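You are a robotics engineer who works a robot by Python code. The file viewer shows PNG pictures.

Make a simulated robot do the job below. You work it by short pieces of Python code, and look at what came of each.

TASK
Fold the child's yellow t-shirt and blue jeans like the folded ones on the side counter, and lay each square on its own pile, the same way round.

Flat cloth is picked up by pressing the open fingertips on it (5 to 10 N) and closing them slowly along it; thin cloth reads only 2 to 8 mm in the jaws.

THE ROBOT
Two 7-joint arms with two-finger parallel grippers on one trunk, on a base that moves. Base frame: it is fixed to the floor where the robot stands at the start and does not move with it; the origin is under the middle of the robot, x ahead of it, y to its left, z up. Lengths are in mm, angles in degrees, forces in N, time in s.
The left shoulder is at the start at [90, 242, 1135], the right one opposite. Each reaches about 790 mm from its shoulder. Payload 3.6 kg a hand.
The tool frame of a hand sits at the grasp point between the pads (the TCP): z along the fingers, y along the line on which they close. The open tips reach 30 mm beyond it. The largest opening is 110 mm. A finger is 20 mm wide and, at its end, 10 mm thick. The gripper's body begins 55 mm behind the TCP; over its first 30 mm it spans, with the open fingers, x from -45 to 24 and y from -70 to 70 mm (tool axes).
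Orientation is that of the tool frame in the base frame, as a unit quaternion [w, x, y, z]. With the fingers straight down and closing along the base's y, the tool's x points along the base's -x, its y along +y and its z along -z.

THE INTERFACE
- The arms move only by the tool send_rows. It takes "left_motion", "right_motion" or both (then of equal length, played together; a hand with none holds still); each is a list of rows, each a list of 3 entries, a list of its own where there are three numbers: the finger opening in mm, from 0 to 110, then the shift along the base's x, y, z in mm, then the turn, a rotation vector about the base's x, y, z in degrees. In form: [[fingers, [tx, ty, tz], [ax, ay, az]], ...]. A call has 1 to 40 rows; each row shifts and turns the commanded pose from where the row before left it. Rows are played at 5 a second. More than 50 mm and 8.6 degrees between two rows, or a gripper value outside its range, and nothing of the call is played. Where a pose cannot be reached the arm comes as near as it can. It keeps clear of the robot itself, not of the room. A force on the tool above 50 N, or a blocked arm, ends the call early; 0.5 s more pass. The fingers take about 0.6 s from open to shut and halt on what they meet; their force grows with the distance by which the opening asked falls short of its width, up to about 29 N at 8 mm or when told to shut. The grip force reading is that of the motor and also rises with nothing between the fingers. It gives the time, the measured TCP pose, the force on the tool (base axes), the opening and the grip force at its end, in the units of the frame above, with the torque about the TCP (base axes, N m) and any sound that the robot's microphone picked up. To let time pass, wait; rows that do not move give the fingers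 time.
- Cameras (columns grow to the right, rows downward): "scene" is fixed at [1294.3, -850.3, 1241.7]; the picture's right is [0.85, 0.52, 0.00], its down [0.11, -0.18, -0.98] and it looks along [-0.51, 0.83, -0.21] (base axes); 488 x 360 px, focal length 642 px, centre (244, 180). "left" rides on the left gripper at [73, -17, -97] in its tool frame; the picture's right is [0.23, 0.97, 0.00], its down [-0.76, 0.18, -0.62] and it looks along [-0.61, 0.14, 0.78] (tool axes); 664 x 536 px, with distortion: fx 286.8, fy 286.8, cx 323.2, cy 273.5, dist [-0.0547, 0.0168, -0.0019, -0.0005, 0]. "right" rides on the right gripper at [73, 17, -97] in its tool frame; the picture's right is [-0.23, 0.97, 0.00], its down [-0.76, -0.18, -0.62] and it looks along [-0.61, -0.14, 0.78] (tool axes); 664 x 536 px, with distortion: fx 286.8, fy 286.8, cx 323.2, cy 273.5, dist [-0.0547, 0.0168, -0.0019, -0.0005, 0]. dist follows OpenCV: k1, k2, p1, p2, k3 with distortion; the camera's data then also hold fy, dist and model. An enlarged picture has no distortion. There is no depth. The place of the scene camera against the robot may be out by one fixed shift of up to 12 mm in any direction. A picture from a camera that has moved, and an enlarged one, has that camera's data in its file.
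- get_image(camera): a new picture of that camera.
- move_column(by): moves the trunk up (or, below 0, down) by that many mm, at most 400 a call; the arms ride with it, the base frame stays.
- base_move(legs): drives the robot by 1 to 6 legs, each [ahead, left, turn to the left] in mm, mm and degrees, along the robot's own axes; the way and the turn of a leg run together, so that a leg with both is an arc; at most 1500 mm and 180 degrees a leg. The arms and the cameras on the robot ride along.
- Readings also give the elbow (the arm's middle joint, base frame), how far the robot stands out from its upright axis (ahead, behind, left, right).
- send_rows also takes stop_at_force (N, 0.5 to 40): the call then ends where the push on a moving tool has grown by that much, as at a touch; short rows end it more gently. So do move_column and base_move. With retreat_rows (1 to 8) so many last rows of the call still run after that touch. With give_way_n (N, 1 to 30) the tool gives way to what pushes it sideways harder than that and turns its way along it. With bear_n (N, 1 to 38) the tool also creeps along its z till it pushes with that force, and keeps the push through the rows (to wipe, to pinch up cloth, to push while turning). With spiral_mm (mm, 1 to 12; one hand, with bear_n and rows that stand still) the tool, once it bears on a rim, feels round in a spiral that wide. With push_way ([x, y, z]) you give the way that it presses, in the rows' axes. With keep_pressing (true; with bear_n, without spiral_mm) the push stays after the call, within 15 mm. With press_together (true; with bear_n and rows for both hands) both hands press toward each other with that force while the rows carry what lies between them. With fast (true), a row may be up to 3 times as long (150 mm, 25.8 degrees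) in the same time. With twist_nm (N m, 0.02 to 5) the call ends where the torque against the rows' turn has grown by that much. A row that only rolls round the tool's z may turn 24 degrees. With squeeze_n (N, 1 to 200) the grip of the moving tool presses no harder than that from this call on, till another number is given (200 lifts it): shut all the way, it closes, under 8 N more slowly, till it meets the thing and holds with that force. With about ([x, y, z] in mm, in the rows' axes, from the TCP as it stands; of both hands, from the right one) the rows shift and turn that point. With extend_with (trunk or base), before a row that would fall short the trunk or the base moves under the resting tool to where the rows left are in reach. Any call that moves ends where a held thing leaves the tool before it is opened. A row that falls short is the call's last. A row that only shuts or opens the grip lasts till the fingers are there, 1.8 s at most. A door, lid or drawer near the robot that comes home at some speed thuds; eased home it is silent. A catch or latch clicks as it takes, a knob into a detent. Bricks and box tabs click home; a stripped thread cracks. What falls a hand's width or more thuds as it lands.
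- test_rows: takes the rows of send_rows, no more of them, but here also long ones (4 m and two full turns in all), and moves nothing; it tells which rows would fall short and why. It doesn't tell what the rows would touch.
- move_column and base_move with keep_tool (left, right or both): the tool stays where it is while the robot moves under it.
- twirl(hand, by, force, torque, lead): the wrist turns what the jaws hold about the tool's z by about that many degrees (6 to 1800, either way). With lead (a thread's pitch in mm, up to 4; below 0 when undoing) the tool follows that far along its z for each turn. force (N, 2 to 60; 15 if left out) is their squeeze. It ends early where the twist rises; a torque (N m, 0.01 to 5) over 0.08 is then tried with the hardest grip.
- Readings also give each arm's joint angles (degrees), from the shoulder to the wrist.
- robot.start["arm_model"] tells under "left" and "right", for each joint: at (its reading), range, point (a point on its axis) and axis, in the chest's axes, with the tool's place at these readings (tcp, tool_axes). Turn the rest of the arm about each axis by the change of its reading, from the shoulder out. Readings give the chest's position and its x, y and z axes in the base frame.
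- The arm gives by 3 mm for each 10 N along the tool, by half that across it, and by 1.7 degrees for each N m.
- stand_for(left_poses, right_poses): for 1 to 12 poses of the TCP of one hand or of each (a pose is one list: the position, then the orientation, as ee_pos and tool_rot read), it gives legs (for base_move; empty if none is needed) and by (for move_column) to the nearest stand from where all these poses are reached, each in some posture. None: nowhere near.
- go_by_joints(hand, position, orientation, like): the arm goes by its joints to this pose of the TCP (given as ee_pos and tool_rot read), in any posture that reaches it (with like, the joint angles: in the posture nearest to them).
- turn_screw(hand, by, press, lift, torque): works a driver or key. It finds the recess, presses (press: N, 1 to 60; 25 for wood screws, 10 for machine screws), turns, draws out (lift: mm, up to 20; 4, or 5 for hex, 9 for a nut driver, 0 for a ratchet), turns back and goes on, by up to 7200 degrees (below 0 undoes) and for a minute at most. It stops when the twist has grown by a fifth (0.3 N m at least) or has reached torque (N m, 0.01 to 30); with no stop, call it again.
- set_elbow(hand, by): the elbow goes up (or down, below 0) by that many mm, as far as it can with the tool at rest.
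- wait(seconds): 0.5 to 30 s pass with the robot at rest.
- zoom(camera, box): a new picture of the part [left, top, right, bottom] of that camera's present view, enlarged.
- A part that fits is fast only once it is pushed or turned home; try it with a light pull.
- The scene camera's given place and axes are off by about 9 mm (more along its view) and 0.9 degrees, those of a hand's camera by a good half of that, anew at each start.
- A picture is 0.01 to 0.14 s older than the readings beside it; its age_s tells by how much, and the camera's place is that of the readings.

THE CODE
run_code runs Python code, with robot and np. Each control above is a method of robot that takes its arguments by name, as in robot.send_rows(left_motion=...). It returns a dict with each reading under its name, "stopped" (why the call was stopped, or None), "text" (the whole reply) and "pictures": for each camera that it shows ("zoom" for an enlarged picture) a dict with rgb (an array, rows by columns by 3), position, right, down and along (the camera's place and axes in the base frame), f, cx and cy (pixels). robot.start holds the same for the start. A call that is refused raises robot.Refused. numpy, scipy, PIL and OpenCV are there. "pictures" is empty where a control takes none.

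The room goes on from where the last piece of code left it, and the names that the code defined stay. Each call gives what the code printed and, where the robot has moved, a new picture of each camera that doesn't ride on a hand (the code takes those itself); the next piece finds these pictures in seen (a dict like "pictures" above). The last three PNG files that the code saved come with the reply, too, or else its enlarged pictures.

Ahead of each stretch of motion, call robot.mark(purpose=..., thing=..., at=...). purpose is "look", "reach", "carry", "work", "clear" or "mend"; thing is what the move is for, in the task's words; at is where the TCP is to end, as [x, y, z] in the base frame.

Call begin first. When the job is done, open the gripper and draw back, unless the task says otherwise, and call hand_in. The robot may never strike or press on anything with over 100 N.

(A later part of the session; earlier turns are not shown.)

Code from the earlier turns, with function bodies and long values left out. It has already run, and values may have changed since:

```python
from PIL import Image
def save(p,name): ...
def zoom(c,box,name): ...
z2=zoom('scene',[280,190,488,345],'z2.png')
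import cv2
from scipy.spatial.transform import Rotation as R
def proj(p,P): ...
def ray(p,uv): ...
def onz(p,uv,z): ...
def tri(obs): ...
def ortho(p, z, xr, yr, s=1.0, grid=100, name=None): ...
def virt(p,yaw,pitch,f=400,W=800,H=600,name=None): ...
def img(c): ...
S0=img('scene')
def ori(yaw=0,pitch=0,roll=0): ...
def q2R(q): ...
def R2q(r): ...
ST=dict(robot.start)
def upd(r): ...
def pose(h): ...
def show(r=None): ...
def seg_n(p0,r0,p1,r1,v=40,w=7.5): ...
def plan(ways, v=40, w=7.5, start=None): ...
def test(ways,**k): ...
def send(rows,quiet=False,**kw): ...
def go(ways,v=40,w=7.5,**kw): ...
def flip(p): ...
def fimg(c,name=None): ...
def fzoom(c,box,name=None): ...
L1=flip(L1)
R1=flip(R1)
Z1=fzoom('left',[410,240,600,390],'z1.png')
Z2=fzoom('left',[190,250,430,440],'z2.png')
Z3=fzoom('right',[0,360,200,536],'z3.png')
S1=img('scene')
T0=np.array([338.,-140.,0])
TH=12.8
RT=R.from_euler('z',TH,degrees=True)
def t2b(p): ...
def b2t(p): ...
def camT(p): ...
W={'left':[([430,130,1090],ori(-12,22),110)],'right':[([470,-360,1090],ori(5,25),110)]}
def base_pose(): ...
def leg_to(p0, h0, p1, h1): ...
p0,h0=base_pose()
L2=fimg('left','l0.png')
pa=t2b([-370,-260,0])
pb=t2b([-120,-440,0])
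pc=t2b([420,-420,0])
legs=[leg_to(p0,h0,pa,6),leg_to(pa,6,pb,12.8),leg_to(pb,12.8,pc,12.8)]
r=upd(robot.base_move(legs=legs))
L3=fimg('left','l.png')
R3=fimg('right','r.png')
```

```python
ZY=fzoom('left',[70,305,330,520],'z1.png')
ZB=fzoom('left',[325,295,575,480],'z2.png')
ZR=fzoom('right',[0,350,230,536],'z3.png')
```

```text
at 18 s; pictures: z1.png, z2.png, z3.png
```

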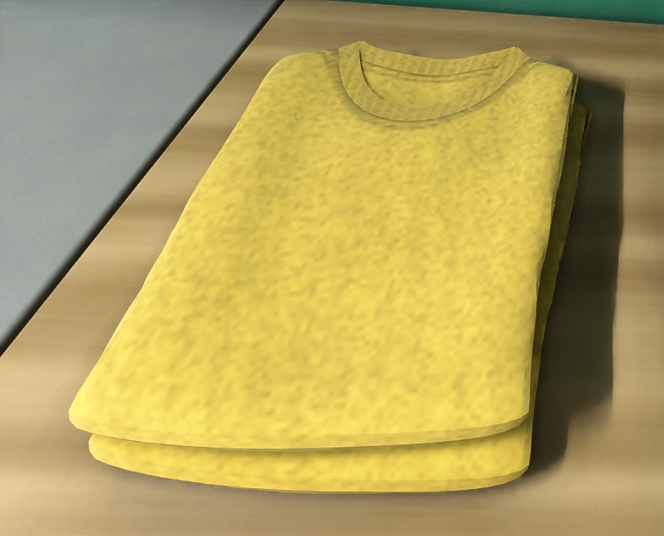

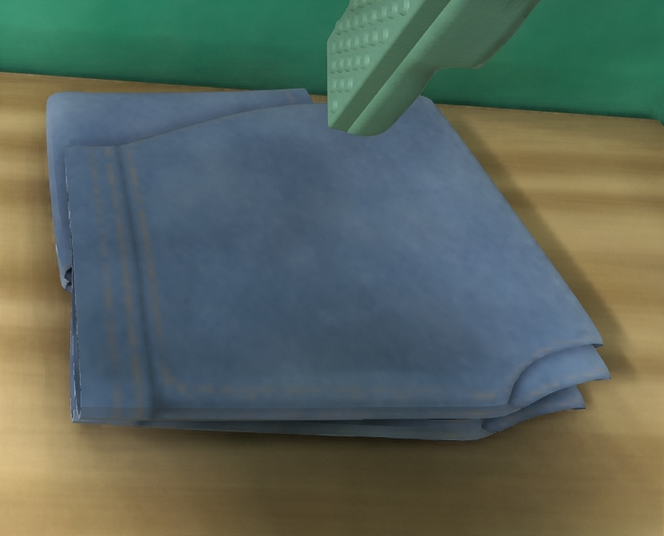

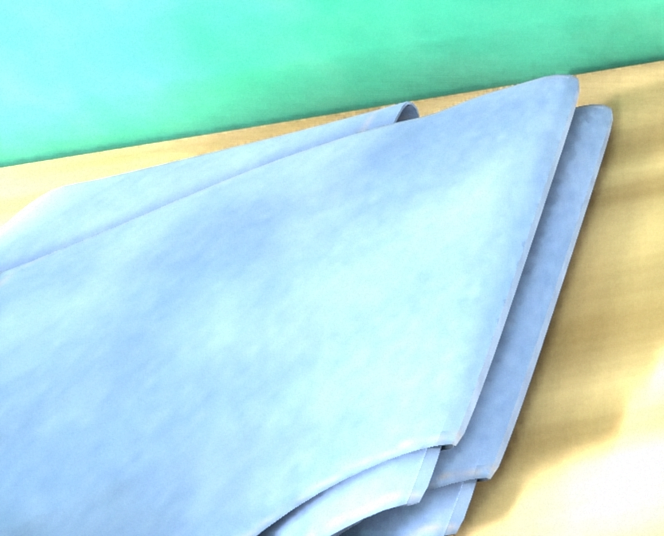

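```python
def triT(obs):
    X,e=tri(obs);return b2t(X).round(1),e
print('jeans far right top',triT([(ZB,(428,98)),(ZR,(574,78))]))
print('jeans crotch top',triT([(ZB,(598,345)),(ZR,(457,443))]))
print('jeans crotch 2',triT([(ZB,(610,378)),(ZR,(420,503))]))
print('jeans hem',triT([(ZB,(306,89)),(ZR,(412,102))]))
print('jeans left far',triT([(ZB,(50,95)),(ZR,(65,186))]))
print('counter corner',triT([(L3,(579,335)),(R3,(339,355))]))
print('waist near',triT([(ZB,(80,412)),(Z3,(157,325))]))
print('waist near low',triT([(ZB,(73,422)),(Z3,(158,357))]))
ZB2=fzoom('left',[335,370,435,465],'z1.png')
ZB3=fzoom('left',[470,385,570,470],'z2.png')
ZB4=fzoom('left',[335,305,465,400],'z3.png')
```

```text
jeans far right top (array([1115.3, -558.4,  836.4]), [6.9, 6.9])
jeans crotch top (array([ 954.4, -570.6,  831.8]), [5.1, 5.1])
jeans crotch 2 (array([ 938.7, -565.9,  831.9]), [5.1, 5.1])
jeans hem (array([1114.3, -475.7,  837.9]), [6.2, 6.2])
jeans left far (array([1102.5, -308.1,  829. ]), [4.8, 4.8])
counter corner (array([1149.2, -769.8,  798.4]), [4.2, 4.2])
waist near (array([ 917. , -328.2,  824.7]), [6.9, 6.9])
waist near low (array([ 927.8, -327.9,  795.3]), [6.1, 6.1])
at 18 s; pictures: z1.png, z2.png, z3.png
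```

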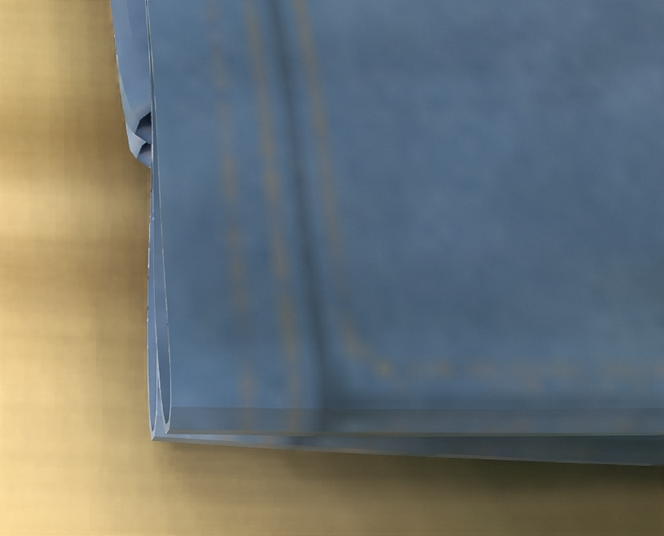

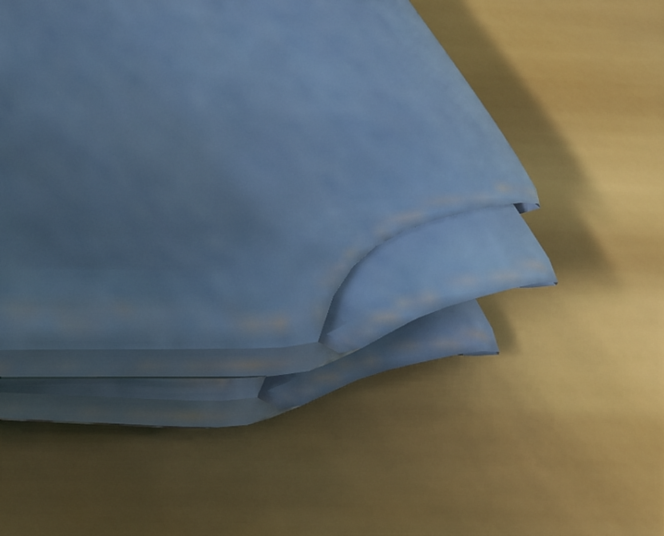

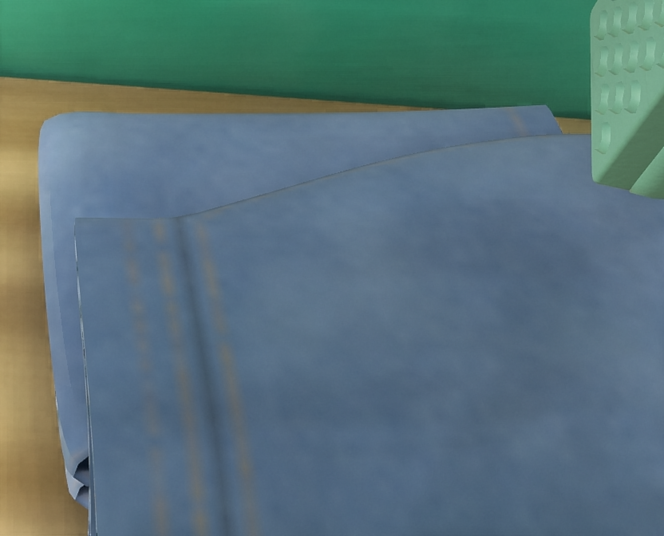

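```python
a=ortho(camT(ZB),828,(850,1200),(-620,-270),s=2.2,grid=50,name='o1.png')
b=ortho(camT(ZY),828,(850,1200),(-330,20),s=2.2,grid=50,name='o2.png')
c=ortho(camT(Z2),799,(450,1200),(0,720),s=1.2,grid=50,name='o3.png')
```

```text
at 18 s; pictures: o1.png, o2.png, o3.png
```

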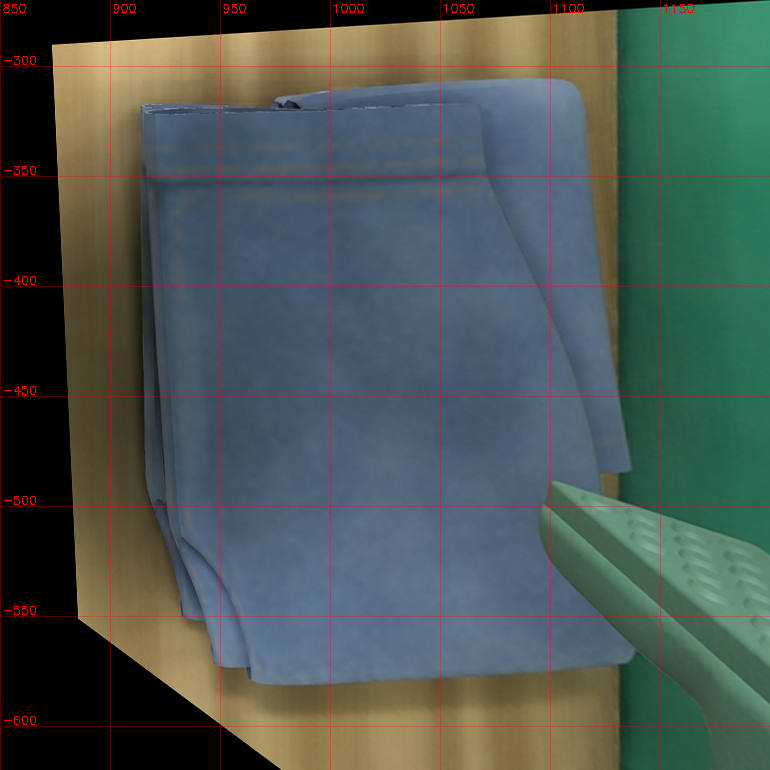

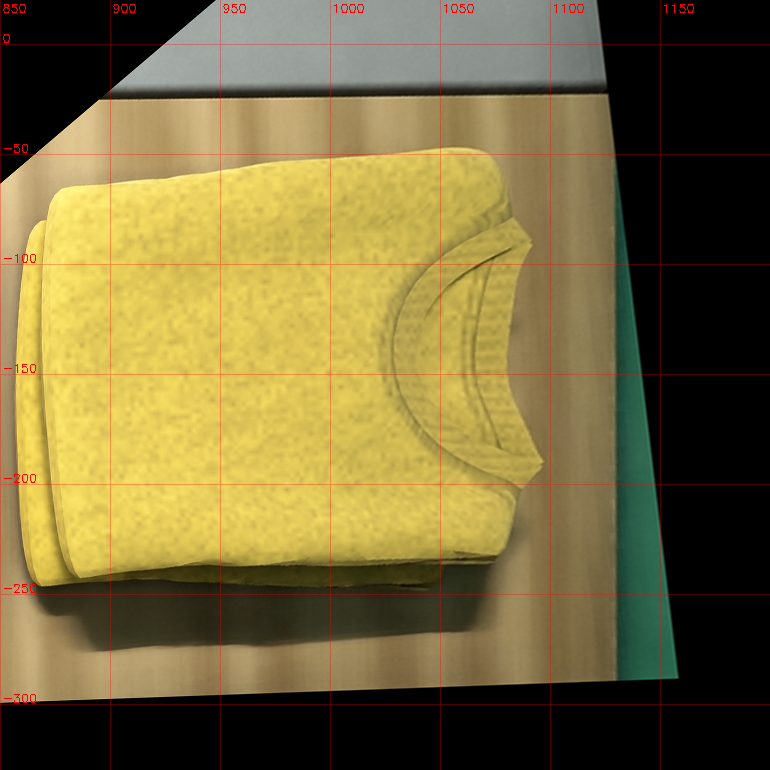

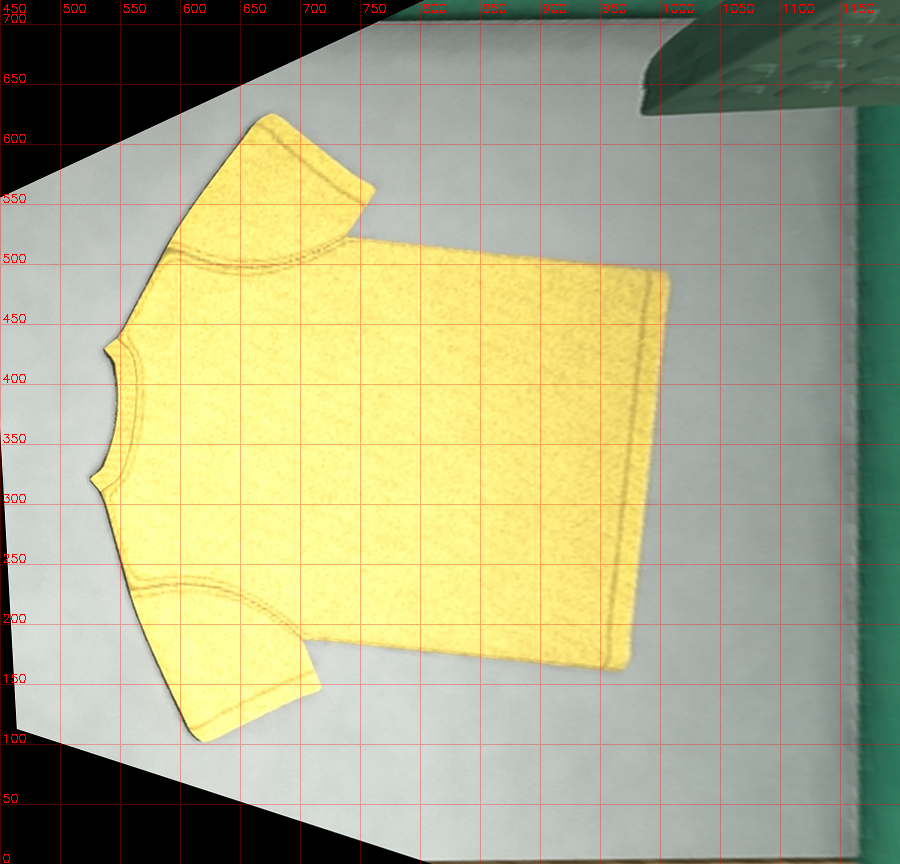

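```python
p0,h0=base_pose();RB=R.from_euler('z',h0,degrees=True)
for z in (825,):
  for x in (600,640,670,700,730,760,800,850):
    pos=p0+RB.apply([x,242,z])
    r=robot.stand_for(left_poses=[list(map(float,pos))+R2q(ori(h0))],right_poses=[list(map(float,p0+RB.apply([x,-242,z])))+R2q(ori(h0))]);print(x,z,r['text'].replace('\n',' '))
print(camT(L3)['position'])
print(triT([(ZY,(68,418)),(Z1,(122,278))]),triT([(ZY,(528,418)),(Z1,(290,275))]))
print(triT([(ZY,(288,55)),(Z1,(55,174))]))
```

```text
600 825 legs: [] by: -100.0
640 825 legs: [] by: -200.0
670 825 legs: [[75.0, 0.0, 0.0]] by: -100.0
700 825 legs: [[75.0, 0.0, 0.0]] by: -200.0
730 825 legs: [[75.0, 0.0, 0.0]] by: -200.0
760 825 legs: [[75.0, 0.0, 0.0]] by: -200.0
800 825 legs: [[75.0, 0.0, 0.0]] by: -200.0
850 825 legs: None by: None
[ 750.94842606 -279.00494871 1154.        ]
(array([876.3, -65.4, 824. ]), [0.6, 0.6]) (array([ 885.1, -240.5,  834. ]), [4.5, 4.5])
(array([1067.3,  -56. ,  835.5]), [0.8, 0.8])
at 18 s; pictures: scene
```

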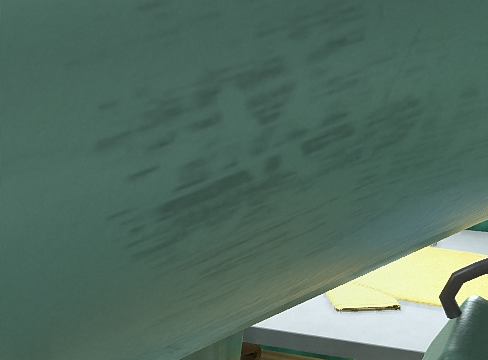

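```python
from scipy.optimize import least_squares
AM=robot.start['arm_model']
def rodr(a,t):
    K=np.array([[0,-a[2],a[1]],[a[2],0,-a[0]],[-a[1],a[0],0]]);return np.eye(3)+np.sin(t)*K+(1-np.cos(t))*K@K
def fk(h,q,full=False):
    m=AM[h];Rm=np.eye(3);t=np.zeros(3);pts=[];axs=[]
    for i in range(7):
        a=np.array(m['axis'][i]);a=a/np.linalg.norm(a);p=np.array(m['point'][i])
        pts.append(Rm@p+t);axs.append(Rm@a)
        Ri=rodr(a,np.radians(q[i]-m['at'][i]));t=t+Rm@(p-Ri@p);Rm=Rm@Ri
    P=Rm@np.array(m['tcp'])+t;A=Rm@np.array(m['tool_axes']).T
    return (P,A,np.array(pts),np.array(axs)) if full else (P,A)
def chest_now(): return np.array(ST['chest position']),np.array(ST['chest axes']).T
def chestT(u,v,hd,x=70.3,z=1138,bow=11.25):
    Rz=R.from_euler('z',hd,degrees=True)
    return np.array([u,v,0])+Rz.apply([x,0,z]),(Rz*R.from_euler('y',bow,degrees=True)).as_matrix()
def ik(h,P,Rt,ch,q0,marg=4,it=80):
    c,C=ch;Pc=C.T@(np.array(P,float)-c);Ac=C.T@Rt.as_matrix()
    lo,hi=np.array(AM[h]['range']).T;q=np.clip(np.array(q0,float),lo+marg,hi-marg)
    for k in range(it):
        p,A,pts,axs=fk(h,q,True)
        e=np.r_[Pc-p,R.from_matrix(Ac@A.T).as_rotvec()*200]
        if np.linalg.norm(e)<0.3:break
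        J=np.vstack([np.cross(axs,p-pts).T,axs.T*200])
        w=np.ones(7)
        for _ in range(3):
            Jw=J*w;dq=np.degrees(w*(Jw.T@np.linalg.solve(Jw@Jw.T+150*np.eye(6),e)))
            bad=((q<=lo+marg+1e-6)&(dq<0))|((q>=hi-marg-1e-6)&(dq>0))
            if not bad.any():break
            w[bad]=0
        dq*=min(1,15/max(1e-9,np.abs(dq).max()));q=np.clip(q+dq,lo+marg,hi-marg)
    return q,float(np.linalg.norm(e)),C@pts[3]+c
for h in('left','right'):
    c,C=chest_now();P,A=fk(h,ST[h+'_joint angles']);print(C@P+c,ST[h+'_ee_pos'])
# reach maps, robot frame, tool vertical
Q0={h:AM[h]['at'] for h in AM}
for yaw in (0,90,180):
  print('left yaw',yaw)
  for x in range(700,200,-50):
    print(x,''.join('#' if ik('left',[x,y,830],ori(yaw),chestT(0,0,0),np.array(Q0['left'])+[0,0,0,0,0,0,-yaw*0.9])[1]<2 else '.' for y in range(800,-350,-50)))
```

```text
[1234.88452842 -226.62621209 1089.88984255] [1235.4, -226.6, 1089.9]
[1385.51567228 -694.45629352 1089.37909331] [1386.3, -694.5, 1089.1]
left yaw 0
700 .......................
650 ........########.......
600 ......############.....
550 ....###############....
500 ...################....
450 ..##################...
400 ..##################...
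350 .###################...
300 .#########....######...
250 ########.......#####...
left yaw 90
700 .......................
650 ........########.......
600 ......############.....
550 ....##############.....
500 ...###############.....
450 ..##########...........
400 ..########.............
350 .#########.............
300 .#########.............
250 ########...............
left yaw 180
700 .......................
650 ........########.......
600 ......############.....
550 .....##############....
500 ....###############....
450 ...#################...
400 ...#################...
350 ....################...
300 ...#######....######...
250 ...#####.......#####...
at 18 s; pictures: none, as the robot has not moved
```

```python
def oT(yaw,pitch=0,roll=0): return ori(yaw+TH,pitch,roll)
def PT(p,r): return [float(a) for a in t2b(p)]+R2q(r)
def after_legs(legs):
    p,h=base_pose()
    for a,l,t in legs:
        th=np.radians(t)
        V=np.eye(2) if abs(th)<1e-6 else np.array([[np.sin(th)/th,-(1-np.cos(th))/th],[(1-np.cos(th))/th,np.sin(th)/th]])
        p=p+R.from_euler('z',h,degrees=True).apply(np.r_[V@[a,l],0]);h+=t
    return b2t(p)[:2].round(),round(h-TH,1)
def sf(L=None,Rr=None):
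    kw={}
    if L: kw['left_poses']=L
    if Rr: kw['right_poses']=Rr
    r=robot.stand_for(**kw)
    print(r['text'].replace('\n',' '), after_legs(r['legs']) if r.get('legs') is not None else None)
z=828
sf([PT([657,136,z],oT(84)),PT([685,395,z],oT(84))],[PT([963,175,z],oT(84)),PT([975,295,z],oT(84))])
sf([PT([703,583,z],oT(84))],[PT([995,482,z],oT(84))])
sf([PT([633,428,z],oT(84))],[PT([905,280,z],oT(84))])
for v in (400,450,500,550,600,650):
    sf([PT([250,v,z],oT(90))],[PT([650,v,z],oT(90))])
```

```text
legs: [[75.0, 300.0, 0.0], [0.0, 0.0, 60.0]] by: 0.0 (array([ 497., -111.]), 60.5)
legs: None by: None None
legs: [[75.0, 300.0, 0.0], [0.0, 0.0, 60.0]] by: 0.0 (array([ 497., -111.]), 60.5)
legs: [[0.0, 300.0, 0.0], [0.0, 0.0, 90.0]] by: 0.0 (array([ 422., -112.]), 90.5)
legs: [[0.0, 300.0, 0.0], [0.0, 0.0, 90.0]] by: 0.0 (array([ 422., -112.]), 90.5)
legs: [[0.0, 300.0, 0.0], [0.0, 0.0, 90.0]] by: 0.0 (array([ 422., -112.]), 90.5)
legs: None by: None None
legs: None by: None None
legs: None by: None None
at 18 s; pictures: scene
```

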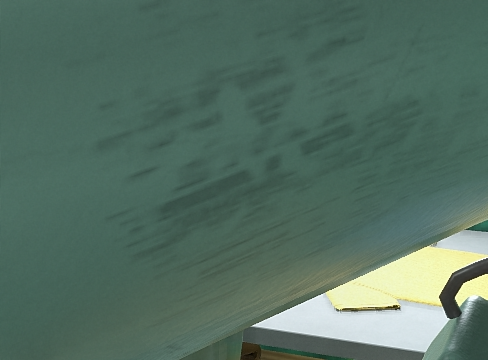

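```python
print('counter top front',b2t(onz(L1,[(434,336),(648,350)],797)).round(), b2t(onz(L2,[(366,235),(490,233)],797)).round())
print('counter foot',b2t(onz(L1,[(552,494)],0)).round(),b2t(onz(L2,[(483,372)],0)).round())
print('handles',triT([(L1,(519,375)),(L2,(449,264))]))
a=ortho(camT(L2),810,(-50,600),(0,700),s=1.0,grid=50,name='o1.png')
b=ortho(camT(S0),797,(-50,900),(-50,750),s=1.0,grid=50,name='o2.png')
Z5=fzoom('left',[0,270,200,536],'z1.png')
def SH(a,b,z,N=(531,375),phi=-6):
    c,s=np.cos(np.radians(phi)),np.sin(np.radians(phi));return np.array([N[0]+a*c-b*s,N[1]+a*s+b*c,z])
def chk(h,st,ps,q=None):
    q=Q0[h] if q is None else q
    for P,r in ps:
        q,e,el=ik(h,P,r,chestT(*st),q);print(h,np.round(P),'err',round(e,1),q.round(),'elb',el.round())
    return q
for st in [(470,-320,72)]:
  for yl,yr in ((84,84),(174,-6)):
    chk('left',st,[(SH(140,-235,828),ori(yl+29)),(SH(140,-425,860),ori(yl+29)),(SH(140,-285,940),ori(yl)),(SH(140,-145,835),ori(yl-29))])
    chk('right',st,[(SH(445,-150,828),ori(yr)),(SH(445,-340,860),ori(yr)),(SH(445,-285,890),ori(yr)),(SH(445,-230,835),ori(yr))])
```

```text
counter top front [[ 813.  -13.  797.]
 [ 822. -766.  797.]] [[ 794.   -6.  797.]
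 [ 799. -456.  797.]]
counter foot [[ 823. -759.    0.]] [[ 816. -758.    0.]]
handles (array([ 801.2, -332.4,  676.2]), [0.9, 0.9])
left [646. 127. 828.] err 0.3 [  85.    6.  -91.   83.  107. -103.  151.] elb [ 357.  127. 1048.]
left [626. -62. 860.] err 0.1 [ 131.  -19. -125.  113.  119.  -47.  168.] elb [ 464.   48. 1263.]
left [640.  77. 940.] err 0.0 [ 126.    0. -117.   97.  135.  -74.  117.] elb [ 379.  108. 1251.]
left [655. 216. 835.] err 0.0 [ 101.   -2. -114.   59.  126.  -82.   65.] elb [ 397.  125. 1120.]
right [958. 179. 828.] err 50.5 [ 111.   36. -129.   73.  -99.   65. -168.] elb [ 949.  -95. 1187.]
right [938. -10. 860.] err 0.2 [ 129.   62. -141.  114. -109.   72. -166.] elb [1030. -247. 1189.]
right [944.  45. 890.] err 7.5 [ 132.   52. -143.  105.  -98.   69. -168.] elb [1008. -201. 1221.]
right [950. 100. 835.] err 13.0 [ 121.   40. -143.   90.  -90.   59. -168.] elb [ 982. -138. 1196.]
left [646. 127. 828.] err 83.3 [ 118.   -3. -143.   83.  160.  -38.  168.] elb [ 392.  119. 1204.]
left [626. -62. 860.] err 96.9 [ 141.  -19. -143.  127.  160.   10.  168.] elb [ 453.   27. 1304.]
left [640.  77. 940.] err 28.0 [ 146.  -12. -141.  102.  160.  -40.  168.] elb [ 420.   31. 1330.]
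left [655. 216. 835.] err 0.1 [ 113.  -11. -141.   59.  152.  -65.  140.] elb [ 434.  103. 1173.]
right [958. 179. 828.] err 0.1 [  95.   34. -104.   58. -110.   87. -104.] elb [ 956.  -98. 1100.]
right [938. -10. 860.] err 0.0 [ 103.   70. -109.  114. -122.   89.  -83.] elb [1038. -269. 1130.]
right [944.  45. 890.] err 0.1 [ 106.   61. -107.  103. -118.   93.  -88.] elb [1029. -225. 1141.]
right [950. 100. 835.] err 0.3 [  98.   50. -106.   86. -115.   85.  -90.] elb [1007. -169. 1116.]
at 18 s; pictures: o1.png, o2.png, z1.png
```

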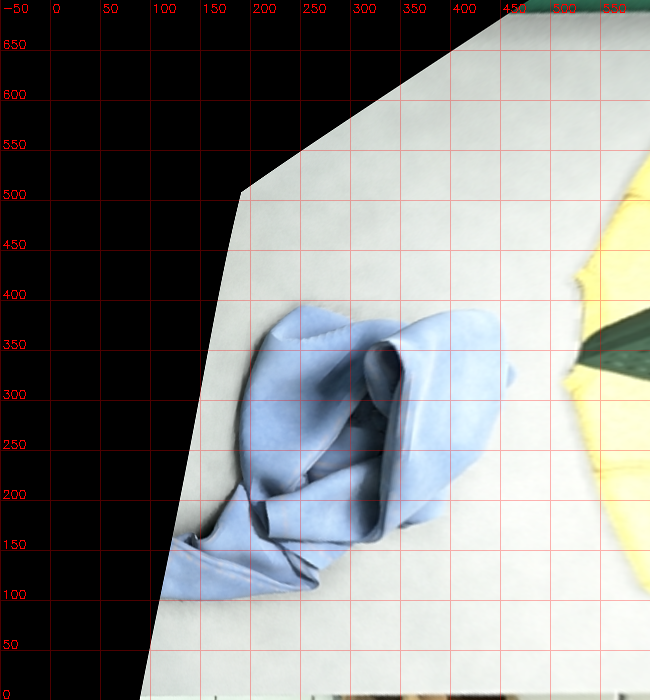

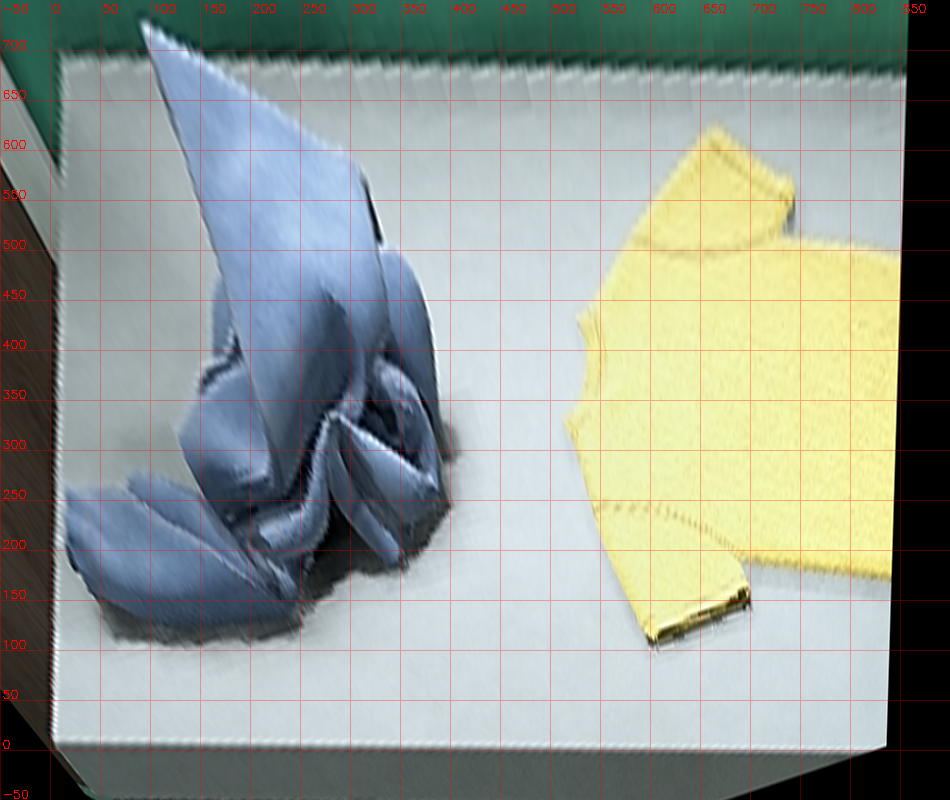

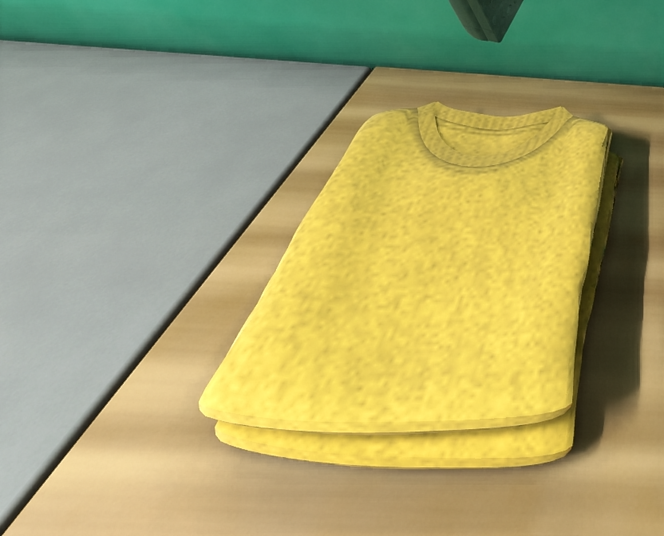

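```python
def rb(p):
    p0,h0=base_pose();return p0+R.from_euler('z',h0,degrees=True).apply(np.array(p,float))
def oR(yaw,pitch=0,roll=0): return ori(yaw+base_pose()[1],pitch,roll)
print(b2t(onz(R1,[(0,238),(75,230),(0,212)],1400)).round(),camT(R1)['position'], ray(camT(R1),[(0,238),(75,230),(0,212),(0,175)]).round(2))
W={'left':[(rb([430,90,1020]),oR(-60,5),60)],'right':[(rb([430,-270,1000]),oR(-60,0),60)]}
test(W)
```

```text
[[1216. -493. 1400.]
 [1133. -643. 1400.]
 [ 761. -326. 1400.]] [  -6.45243295  -15.76217336 1267.9       ] [[ 0.93 -0.36  0.1 ]
 [ 0.87 -0.48  0.1 ]
 [ 0.92 -0.37  0.16]
 [ 0.89 -0.38  0.24]]
every row is in reach
at 18 s; pictures: scene
```

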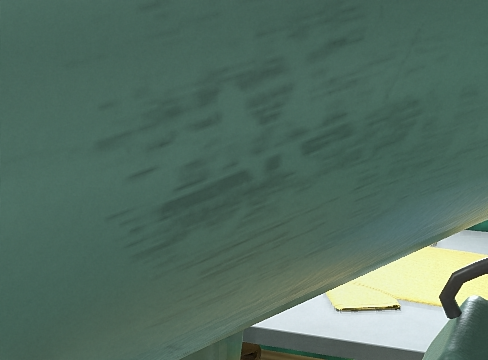

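```python
robot.mark(purpose='reach',thing='yellow t-shirt',at=[float(a) for a in t2b([560,130,1020])])
W={'left':[(rb([430,90,1020]),oR(-60,5),110)],'right':[(rb([430,-270,1000]),oR(-60,0),110)]}
go(W,quiet=True)
L4=fimg('left','l0.png')
def drive(*stands,**kw):
    p,h=base_pose();legs=[]
    for u,v,hd in stands:
        p1=t2b([u,v,0]);legs.append(leg_to(p,h,p1,hd+TH));p,h=p1,hd+TH
    r=upd(robot.base_move(legs=legs,**kw));showT();return r
def poseT(h):
    p,r=pose(h);return b2t(p),RT.inv()*r
def showT():
    print('t',ST['time'],'stopped',ST['stopped'])
    for h in('left','right'):
        p,r=poseT(h);m=r.as_matrix()
        print(h,p.round(1),'z',m[:,2].round(2),'yaw',round(np.degrees(np.arctan2(m[1,1],m[0,1]))-90,1),'F',RT.inv().apply(ST[h+'_contact_force']).round(1),'op',ST[h+'_opening'],'gf',ST[h+'_gripper_force'],'J',np.round(ST[h+'_joint angles']).astype(int),'elb',b2t(ST[h+'_elbow']).round())
    p,h=base_pose();print('base',b2t(p)[:2].round(),round(h-TH,1),'trunk',ST['trunk travel left (down, up)'],'chest',b2t(ST['chest position']).round(),'out',ST['stands out'])
    extra=[l for l in ST['text'].split('\n') if not any(l.startswith(s) for s in('time','left_','right_','trunk','robot x','stands','chest','left joints','right joints'))]
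    if extra: print('>>',extra)
drive((450,-300,66))
L5=fimg('left','l.png');R5=fimg('right','r.png')
```

```text
t 23.5 stopped None
left [ 542.7  124.1 1020.4] z [ 0.09  0.01 -1.  ] yaw 5.9 F [-0.6 -0.2  0.4] op 109.9 gf 0.0 J [  96   32  -70  118  138 -129   72] elb [ 257.  190. 1121.]
right [ 870.3  -23.9 1000.5] z [ 0. -0. -1.] yaw 5.6 F [-0.3  0.2 -0.1] op 109.9 gf 0.1 J [ 123   60 -104  122 -113  107  -94] elb [1013. -275. 1194.]
base [ 450. -304.] 65.7 trunk [-252.0, 511.0] chest [ 482. -240. 1138.] out [500.0, 320.0, 450.0, 570.0]
at 24 s; pictures: scene, l0.png, l.png, r.png
```

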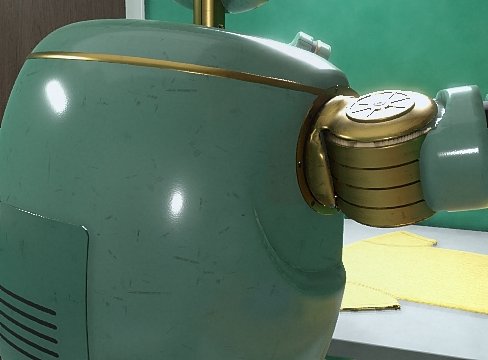

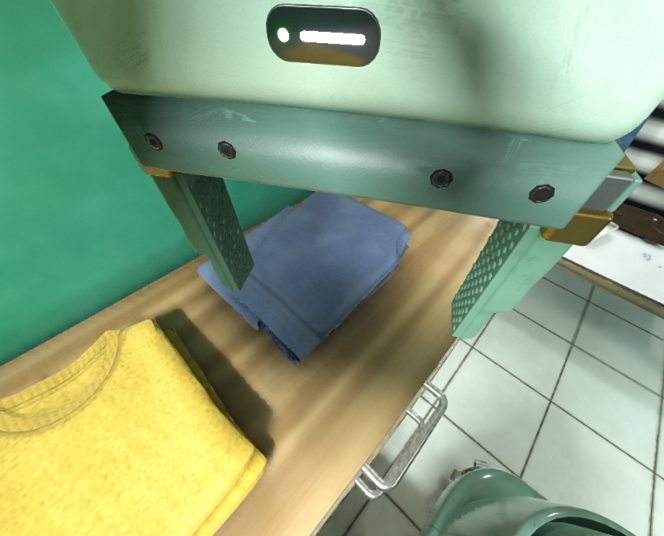

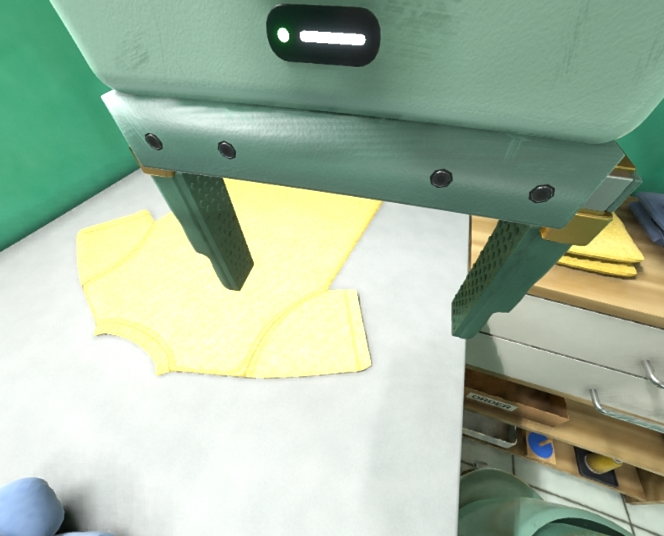

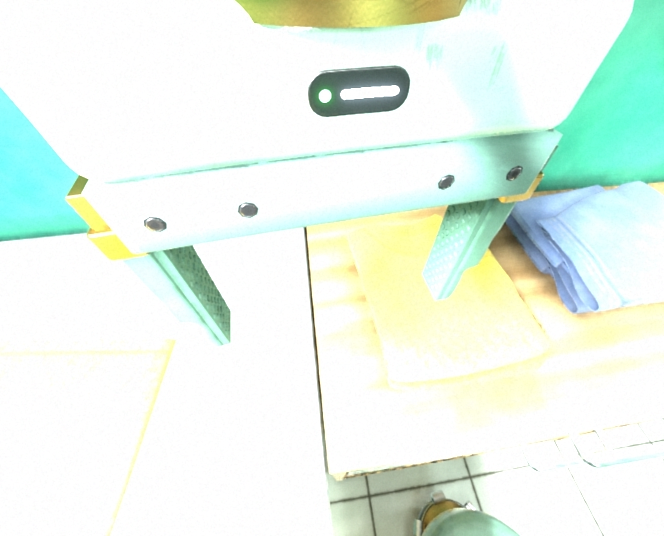

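```python
def uvT(p,uv,z): return b2t(onz(p,uv,z)).round(1)
print('wheel',uvT(R5,[(440,495),(480,512),(420,520)],60),uvT(R5,[(450,508),(480,512),(515,535)],200))
print('wheel L4',uvT(L4,[(480,462)],60),uvT(L4,[(490,468),(440,500)],200))
ZA=fzoom('left',[230,260,400,400],'z1.png')
ZH=fzoom('right',[80,300,260,450],'z2.png')
a=ortho(camT(L5),800,(450,1000),(0,700),s=1.3,grid=50,name='o1.png')
```

```text
wheel [[ 735.4 -293.7   60. ]
 [ 683.4 -391.9   60. ]
 [ 690.8 -220.9   60. ]] [[ 716.  -271.6  200. ]
 [ 698.5 -340.8  200. ]
 [ 648.6 -404.4  200. ]]
wheel L4 [[ 566.9 -679.1   60. ]] [[ 571.2 -628.5  200. ]
 [ 635.2 -477.2  200. ]]
at 24 s; pictures: z1.png, z2.png, o1.png
```

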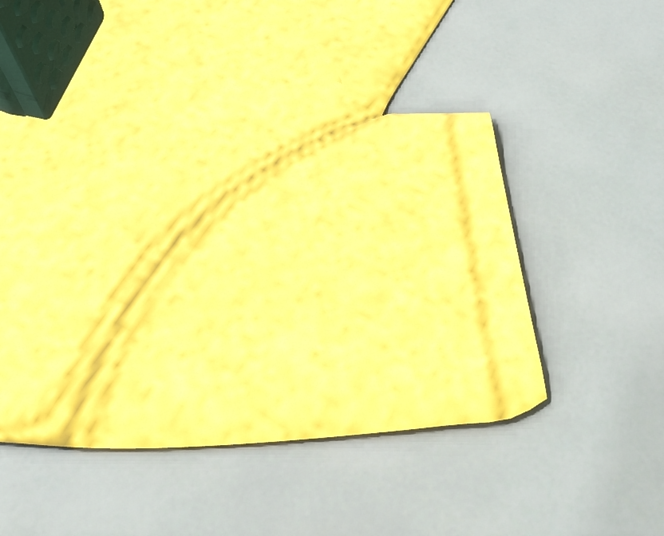

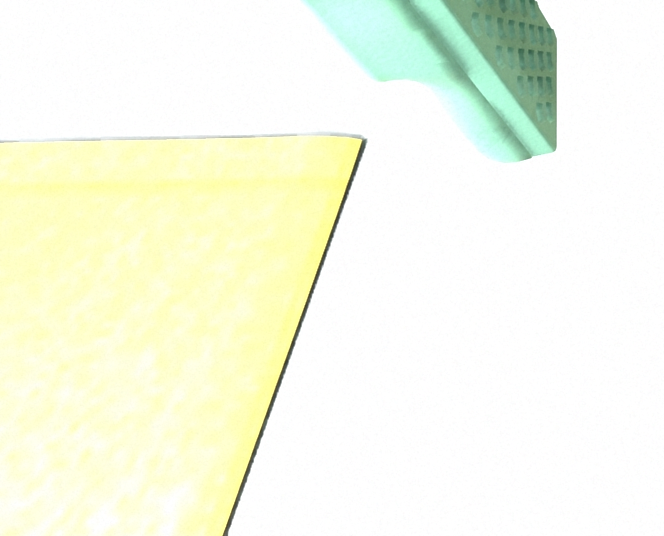

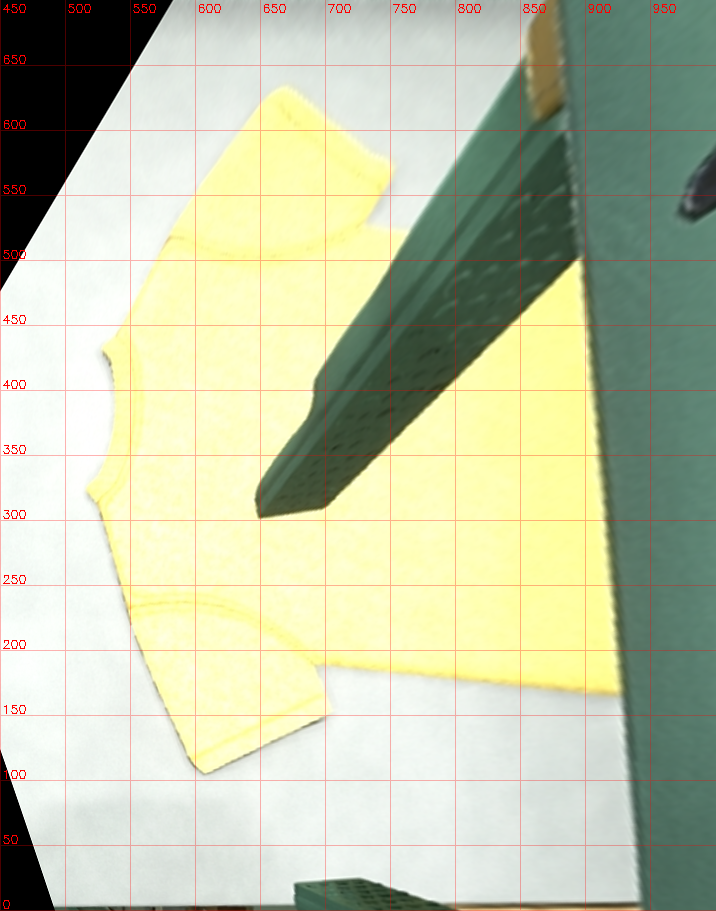

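```python
print('sleeve tip',triT([(ZA,(549,400)),(Z2,(620,368))]),triT([(ZA,(490,113)),(Z2,(551,287))]),triT([(ZA,(383,115)),(Z2,(512,294))]))
print('hem',triT([(ZH,(364,138)),(Z2,(505,155))]))
for z in (798,802):
    print(uvT(ZA,[(549,400),(515,418),(490,113),(383,115)],z),uvT(ZH,[(364,138),(225,535),(2,142)],z))
    print(uvT(L5,[(95,333),(156,374),(80,232),(149,210),(157,222)],z))
def WT(p,r,g,*n): return (None if p is None else t2b(p),r,g,*n)
N0=(524,377);phi=-5.5
def S(a,b,z): return SH(a,b,z,N0,phi)
D=175
W={'left':[WT(S(132,-228,830),oT(phi),35),WT(S(132,-228-D,860),oT(phi),0),WT(S(132,-95-D,940),oT(phi,0,-15),0),WT(S(132,10-D,840),oT(phi,0,-30),0)],
   'right':[WT(S(445,-143,830),oT(phi),30),WT(S(445,-143-D,860),oT(phi),0),WT(S(445,-95-D,870),oT(phi,0,-15),0),WT(S(445,-55-D,840),oT(phi,0,-30),0)]}
print(oT(phi,0,-30).as_matrix()[:,2])
rows=plan(W,v=50,w=8.5);print(len(rows['left']))
r=robot.test_rows(left_motion=rows['left'],right_motion=rows['right']);print(r['text'])
```

```text
sleeve tip (array([604.9, 106.1, 807.5]), [1.7, 1.7]) (array([695.9, 151.3, 813.6]), [1.6, 1.6]) (array([688.5, 189. , 806.7]), [2.6, 2.6])
hem (array([952.8, 157.3, 800.8]), [7.8, 7.8])
[[608.1 105.  798. ]
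 [599.4 113.1 798. ]
 [706.3 153.  798. ]
 [692.1 189.7 798. ]] [[948.1 151.3 798. ]
 [842.6 162.  798. ]
 [962.1 266.4 798. ]]
[[530.9 435.7 798. ]
 [516.7 326.4 798. ]
 [664.7 631.  798. ]
 [754.1 565.  798. ]
 [730.9 524.1 798. ]]
[[606.2 105.  802. ]
 [597.7 113.  802. ]
 [703.1 152.3 802. ]
 [689.2 188.6 802. ]] [[946.1 149.1 802. ]
 [841.9 159.6 802. ]
 [959.9 262.6 802. ]]
[[530.1 431.4 802. ]
 [516.1 323.5 802. ]
 [662.1 624.2 802. ]
 [750.3 559.1 802. ]
 [727.5 518.7 802. ]]
[ 0.0635323  -0.49594722 -0.8660254 ]
17
every row is in reach
at 24 s; pictures: scene
```

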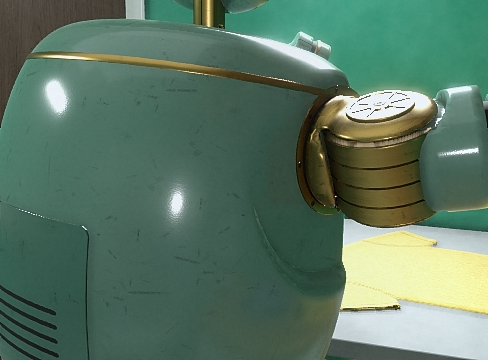

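```python
def fingers_px(p,h,op=None):
    P,Rr=pose(h);op=ST[h+'_opening'] if op is None else op
    pts=[[x,s*(op/2+t),30] for s in(-1,1) for x in(-10,10) for t in(0,10)]
    return pts,proj(p,P+Rr.apply(pts))
def drawpts(p,uvs,name,col=(255,0,0)):
    im=p['rgb'].copy()
    for u,v in uvs:
        if abs(u)<5000: cv2.circle(im,(int(round(u)),int(round(v))),2,col,-1)
    Image.fromarray(im).save(name)
FL=fzoom('left',[190,200,510,360]);FR=fzoom('right',[170,200,490,360])
for p,h,n in((FL,'left','z1.png'),(FR,'right','z2.png')):
    pts,uv=fingers_px(p,h);print(h,[(a,b.round().tolist()) for a,b in zip(pts,uv)]);drawpts(p,uv,n)
```

```text
left [([-10, -54.95, 30], [538.0, 326.0]), ([-10, -64.95, 30], [579.0, 334.0]), ([10, -54.95, 30], [538.0, 401.0]), ([10, -64.95, 30], [584.0, 411.0]), ([-10, 54.95, 30], [126.0, 246.0]), ([-10, 64.95, 30], [93.0, 240.0]), ([10, 54.95, 30], [93.0, 307.0]), ([10, 64.95, 30], [58.0, 299.0])]
right [([-10, -54.95, 30], [542.0, 241.0]), ([-10, -64.95, 30], [576.0, 235.0]), ([10, -54.95, 30], [575.0, 302.0]), ([10, -64.95, 30], [611.0, 294.0]), ([-10, 54.95, 30], [131.0, 322.0]), ([-10, 64.95, 30], [89.0, 330.0]), ([10, 54.95, 30], [131.0, 397.0]), ([10, 64.95, 30], [85.0, 407.0])]
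at 24 s; pictures: z1.png, z2.png
```

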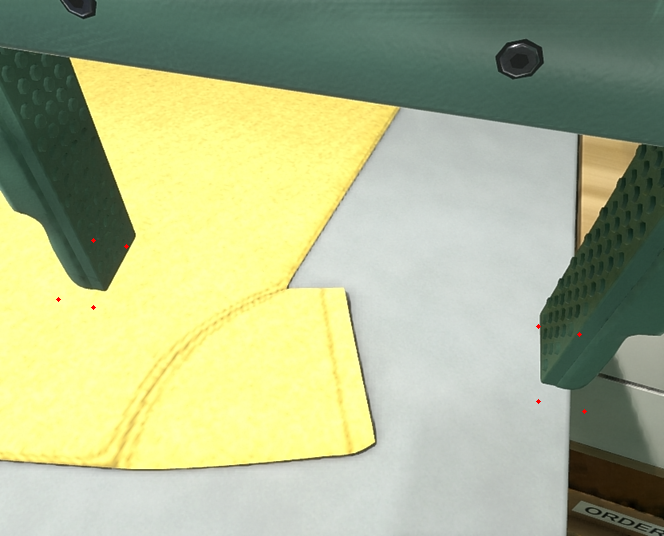

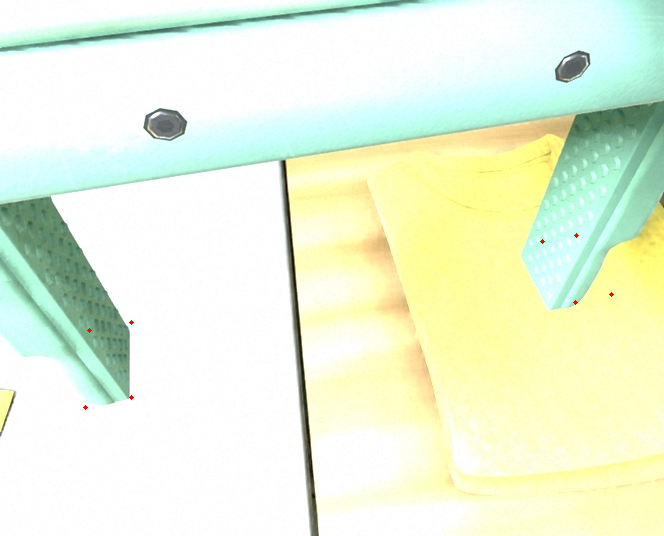

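```python
def corr(p,x):
    q=dict(p);M=np.array([p['right'],p['down'],p['along']]).T
    U,_,Vt=np.linalg.svd(M);M=U@Vt
    q['position']=p['position']+M@x[:3];M2=M@R.from_rotvec(x[3:6],degrees=True).as_matrix()
    q['right'],q['down'],q['along']=M2.T;return q
PL,RL=pose('left');PR,RR=pose('right')
tipobs=[('left',FL,PL,RL,[(-1,1,(135,235)),(1,1,(106,290)),(-1,-1,(541,316)),(1,-1,(542,383))]),
        ('right',FR,PR,RR,[(-1,1,(130,328)),(1,1,(129,398)),(-1,-1,(522,256)),(1,-1,(551,309))])]
VW={'z2':('scene',z2,'s'),'Z2':('left',Z2,'a'),'Z1':('left',Z1,'a'),'L1':('left',L1,'a'),'Z3':('right',Z3,'b'),'R1':('right',R1,'b'),'L2':('left',L2,'c'),
 'L3':('left',L3,'d'),'ZY':('left',ZY,'d'),'ZB':('left',ZB,'d'),'R3':('right',R3,'e'),'ZR':('right',ZR,'e'),'L4':('left',L4,'f'),'L5':('left',L5,'g'),'ZA':('left',ZA,'g'),'ZH':('right',ZH,'h'),'FR':('right',FR,'h'),'R5':('right',R5,'h')}
FE={'neckN':[('z2',(86,173)),('Z2',(369,442)),('L5',(156,374))],
'neckF':[('z2',(123,137)),('Z2',(226,420)),('L5',(95,333))],
'slowN':[('z2',(284,268)),('Z2',(551,287)),('ZA',(490,113)),('L2',(346,267))],
'armN':[('Z2',(512,294)),('ZA',(383,115))],
'tipN':[('Z2',(620,368)),('ZA',(549,400))],
'slowF':[('z2',(370,120)),('Z2',(142,227)),('L5',(149,210))],
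'hemN':[('Z2',(505,154)),('ZH',(364,138)),('L2',(305,212))],
'jcr':[('ZB',(598,345)),('ZR',(457,443)),('L4',(410,235))],
'jcr2':[('ZB',(610,378)),('ZR',(420,503))],
'jhem':[('ZB',(306,89)),('ZR',(412,102)),('R5',(600,186))],
'jw':[('ZB',(80,408)),('Z3',(157,321)),('L4',(299,354))],
'ctrF':[('L3',(579,335)),('R3',(339,355)),('Z1',(553,211)),('Z3',(475,48))],
'ctrN':[('L1',(648,350)),('R1',(217,377))],
'yn':[('ZY',(517,47)),('FR',(555,135)),('L4',(108,330))],
'ctrB':[('L3',(175,304)),('L1',(404,284)),('R5',(305,227))]}
del FE['slowN'][-1]
names=list(FE);grp=sorted({v[2] for v in VW.values()})
X0=np.array([tri([(VW[v][1],uv) for v,uv in FE[n]])[0] for n in names])
def unpack(x): return {'left':x[0:6],'right':x[6:12],'scene':x[12:18]},x[18],x[19],x[20:20+3*len(grp)].reshape(-1,3),x[20+3*len(grp):].reshape(-1,3)
def res(x,verb=False):
    C,w,dy,G,X=unpack(x);out=[]
    for h in('left','right'): out+=list(C[h][:3]/3)+list(C[h][3:]/0.35)
    out+=list(C['scene'][:3]/8)+list(C['scene'][3:]/0.6)+[(w-9)/1,dy/0.7]+list(G.ravel()/2)
    for h,p,P,Rr,ob in tipobs:
        q=corr(p,C[h])
        for sx,sy,uv in ob: 
            e=(proj(q,P+Rr.apply([sx*w,sy*(54.95+dy),30]))-uv)/2;out+=list(e)
            if verb: print(h,e.round(1))
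    for i,n in enumerate(names):
        for v,uv in FE[n]:
            c,p,g=VW[v];q=corr(p,C[c]);q['position']=q['position']+G[grp.index(g)]
            e=(proj(q,X[i])-uv)/(1.3 if p['f']<300 else 2.5);out+=list(e)
            if verb and np.abs(e).max()>1.5: print(n,v,e.round(1))
    return np.array(out)
x0=np.r_[np.zeros(18),9,0,np.zeros(3*len(grp)),X0.ravel()]
sol=least_squares(res,x0,loss='soft_l1');res(sol.x,True)
CAL,w,dy,G,X=unpack(sol.x);print({k:v.round(2) for k,v in CAL.items()},w,dy,G.round(1))
for n,x in zip(names,X): print(n,b2t(x).round(1))
```

```text
left [-0.  -0.1]
left [-0.2  0.1]
left [ 0.  -0.4]
left [-0.2  0.1]
right [0.  1.8]
right [ 0.1 -0.1]
right [ 0.4 -0.8]
right [-0.2 -0.1]
jcr L4 [-3.2 -6.6]
jw ZB [ 1.6 -0.5]
ctrF L3 [-3.7 -1.7]
ctrF Z3 [ 2.  -0.2]
ctrB L3 [-0.1  2.9]
ctrB R5 [-0.1 -6. ]
{'left': array([-3.15,  1.27, -1.63, -0.76,  0.39, -0.32]), 'right': array([ 4.06, -2.83, -7.3 ,  0.12, -0.25, -0.08]), 'scene': array([-3.76, -0.89,  1.06,  0.12, -0.01,  0.45])} 9.243006122304823 -0.23589009784816328 [[-0.4  0.3  0.2]
 [-0.2  2.5 -0.2]
 [-0.  -0.2 -0. ]
 [-1.7 -0.9 -1.7]
 [ 2.3  1.3  0.6]
 [ 0.1 -0.7 -0.2]
 [-0.2 -1.6 -0.2]
 [ 0.7 -0.   1.3]
 [-0.2 -0.   0. ]]
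neckN [509.7 318.9 799.7]
neckF [522.7 425.7 798.8]
slowN [694.  148.2 802.7]
armN [683.2 185.4 798.1]
tipN [601.  101.7 797.7]
slowF [740.7 551.2 797.5]
hemN [953.3 156.6 793.3]
jcr [ 948.7 -570.8  831.6]
jcr2 [ 933.1 -565.9  831.9]
jhem [1108.4 -476.   838.1]
jw [ 907.4 -322.8  832.8]
ctrF [1151.5 -770.9  794.2]
ctrN [ 814.7 -783.3  789.1]
yn [1079.5 -194.7  830.3]
ctrB [1141.3   -4.4  788.8]
at 24 s; pictures: none, as the robot has not moved
```

```python
def cam(c,box=None,name=None):
    if c=='scene':
        p=img('scene') if box is None else robot.zoom(camera='scene',box=box)['pictures']['zoom']
    else: p=fimg(c) if box is None else fzoom(c,box)
    if name: save(p,name)
    return camT(corr(p,CAL[c]))
def old(p,c): return camT(corr(p,CAL[c]))
def goT(W,v=40,w=7.5,**kw):
    r=send(plan({h:[WT(*a) for a in W[h]] for h in W},v,w),quiet=True,**kw);showT();return r
def testT(W,v=50,w=8.5):
    rows=plan({h:[WT(*a) for a in W[h]] for h in W},v,w)
    r=robot.test_rows(**{h+'_motion':rows[h] for h in rows});print(len(next(iter(rows.values()))),r['text'])
def mark(purpose,thing,at): robot.mark(purpose=purpose,thing=thing,at=[float(a) for a in t2b(at)])
N0=(516,372);phi=-6
mark('reach','yellow t-shirt',S(126,-226,828))
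goT({'left':[(S(126,-226,862),oT(phi),32)],'right':[(S(445,-146,862),oT(phi),28)]})
def foot(p,h,z,name=None,im=None):
    # draws where the fingertips would land at height z
    P,Rr=poseT(h);op=ST[h+'_opening'];im=p['rgb'].copy();ax=Rr.apply([0,0,1])
    for s in(-1,1):
        q=P+Rr.apply([[x,s*(op/2+t),30] for x,t in((-9,0),(9,0),(9,8),(-9,8))]);q[:,2]=z
        cv2.polylines(im,[proj(p,q).round().astype(np.int32)],True,(255,0,0),1)
    if name: Image.fromarray(im).save(name)
A=cam('left',[200,200,480,430]);B=cam('right',[190,200,470,430])
foot(A,'left',798,'l.png');foot(B,'right',798,'r.png')
```

```text
t 26.3 stopped None
left [617.  134.1 862.4] z [ 0. -0. -1.] yaw -6.0 F [-0.  -0.1  0.1] op 31.8 gf 0.1 J [  73   15  -70   98  111 -130   50] elb [333. 152. 997.]
right [942.7 179.6 863. ] z [ 0.  0. -1.] yaw -6.0 F [-0.3  0.2  0.2] op 28.0 gf 0.0 J [  99   26 -104   55 -110   91 -107] elb [ 933. -103. 1118.]
base [ 450. -304.] 65.7 trunk [-252.0, 511.0] chest [ 482. -240. 1138.] out [700.0, 320.0, 360.0, 430.0]
at 26 s; pictures: scene, l.png, r.png
```

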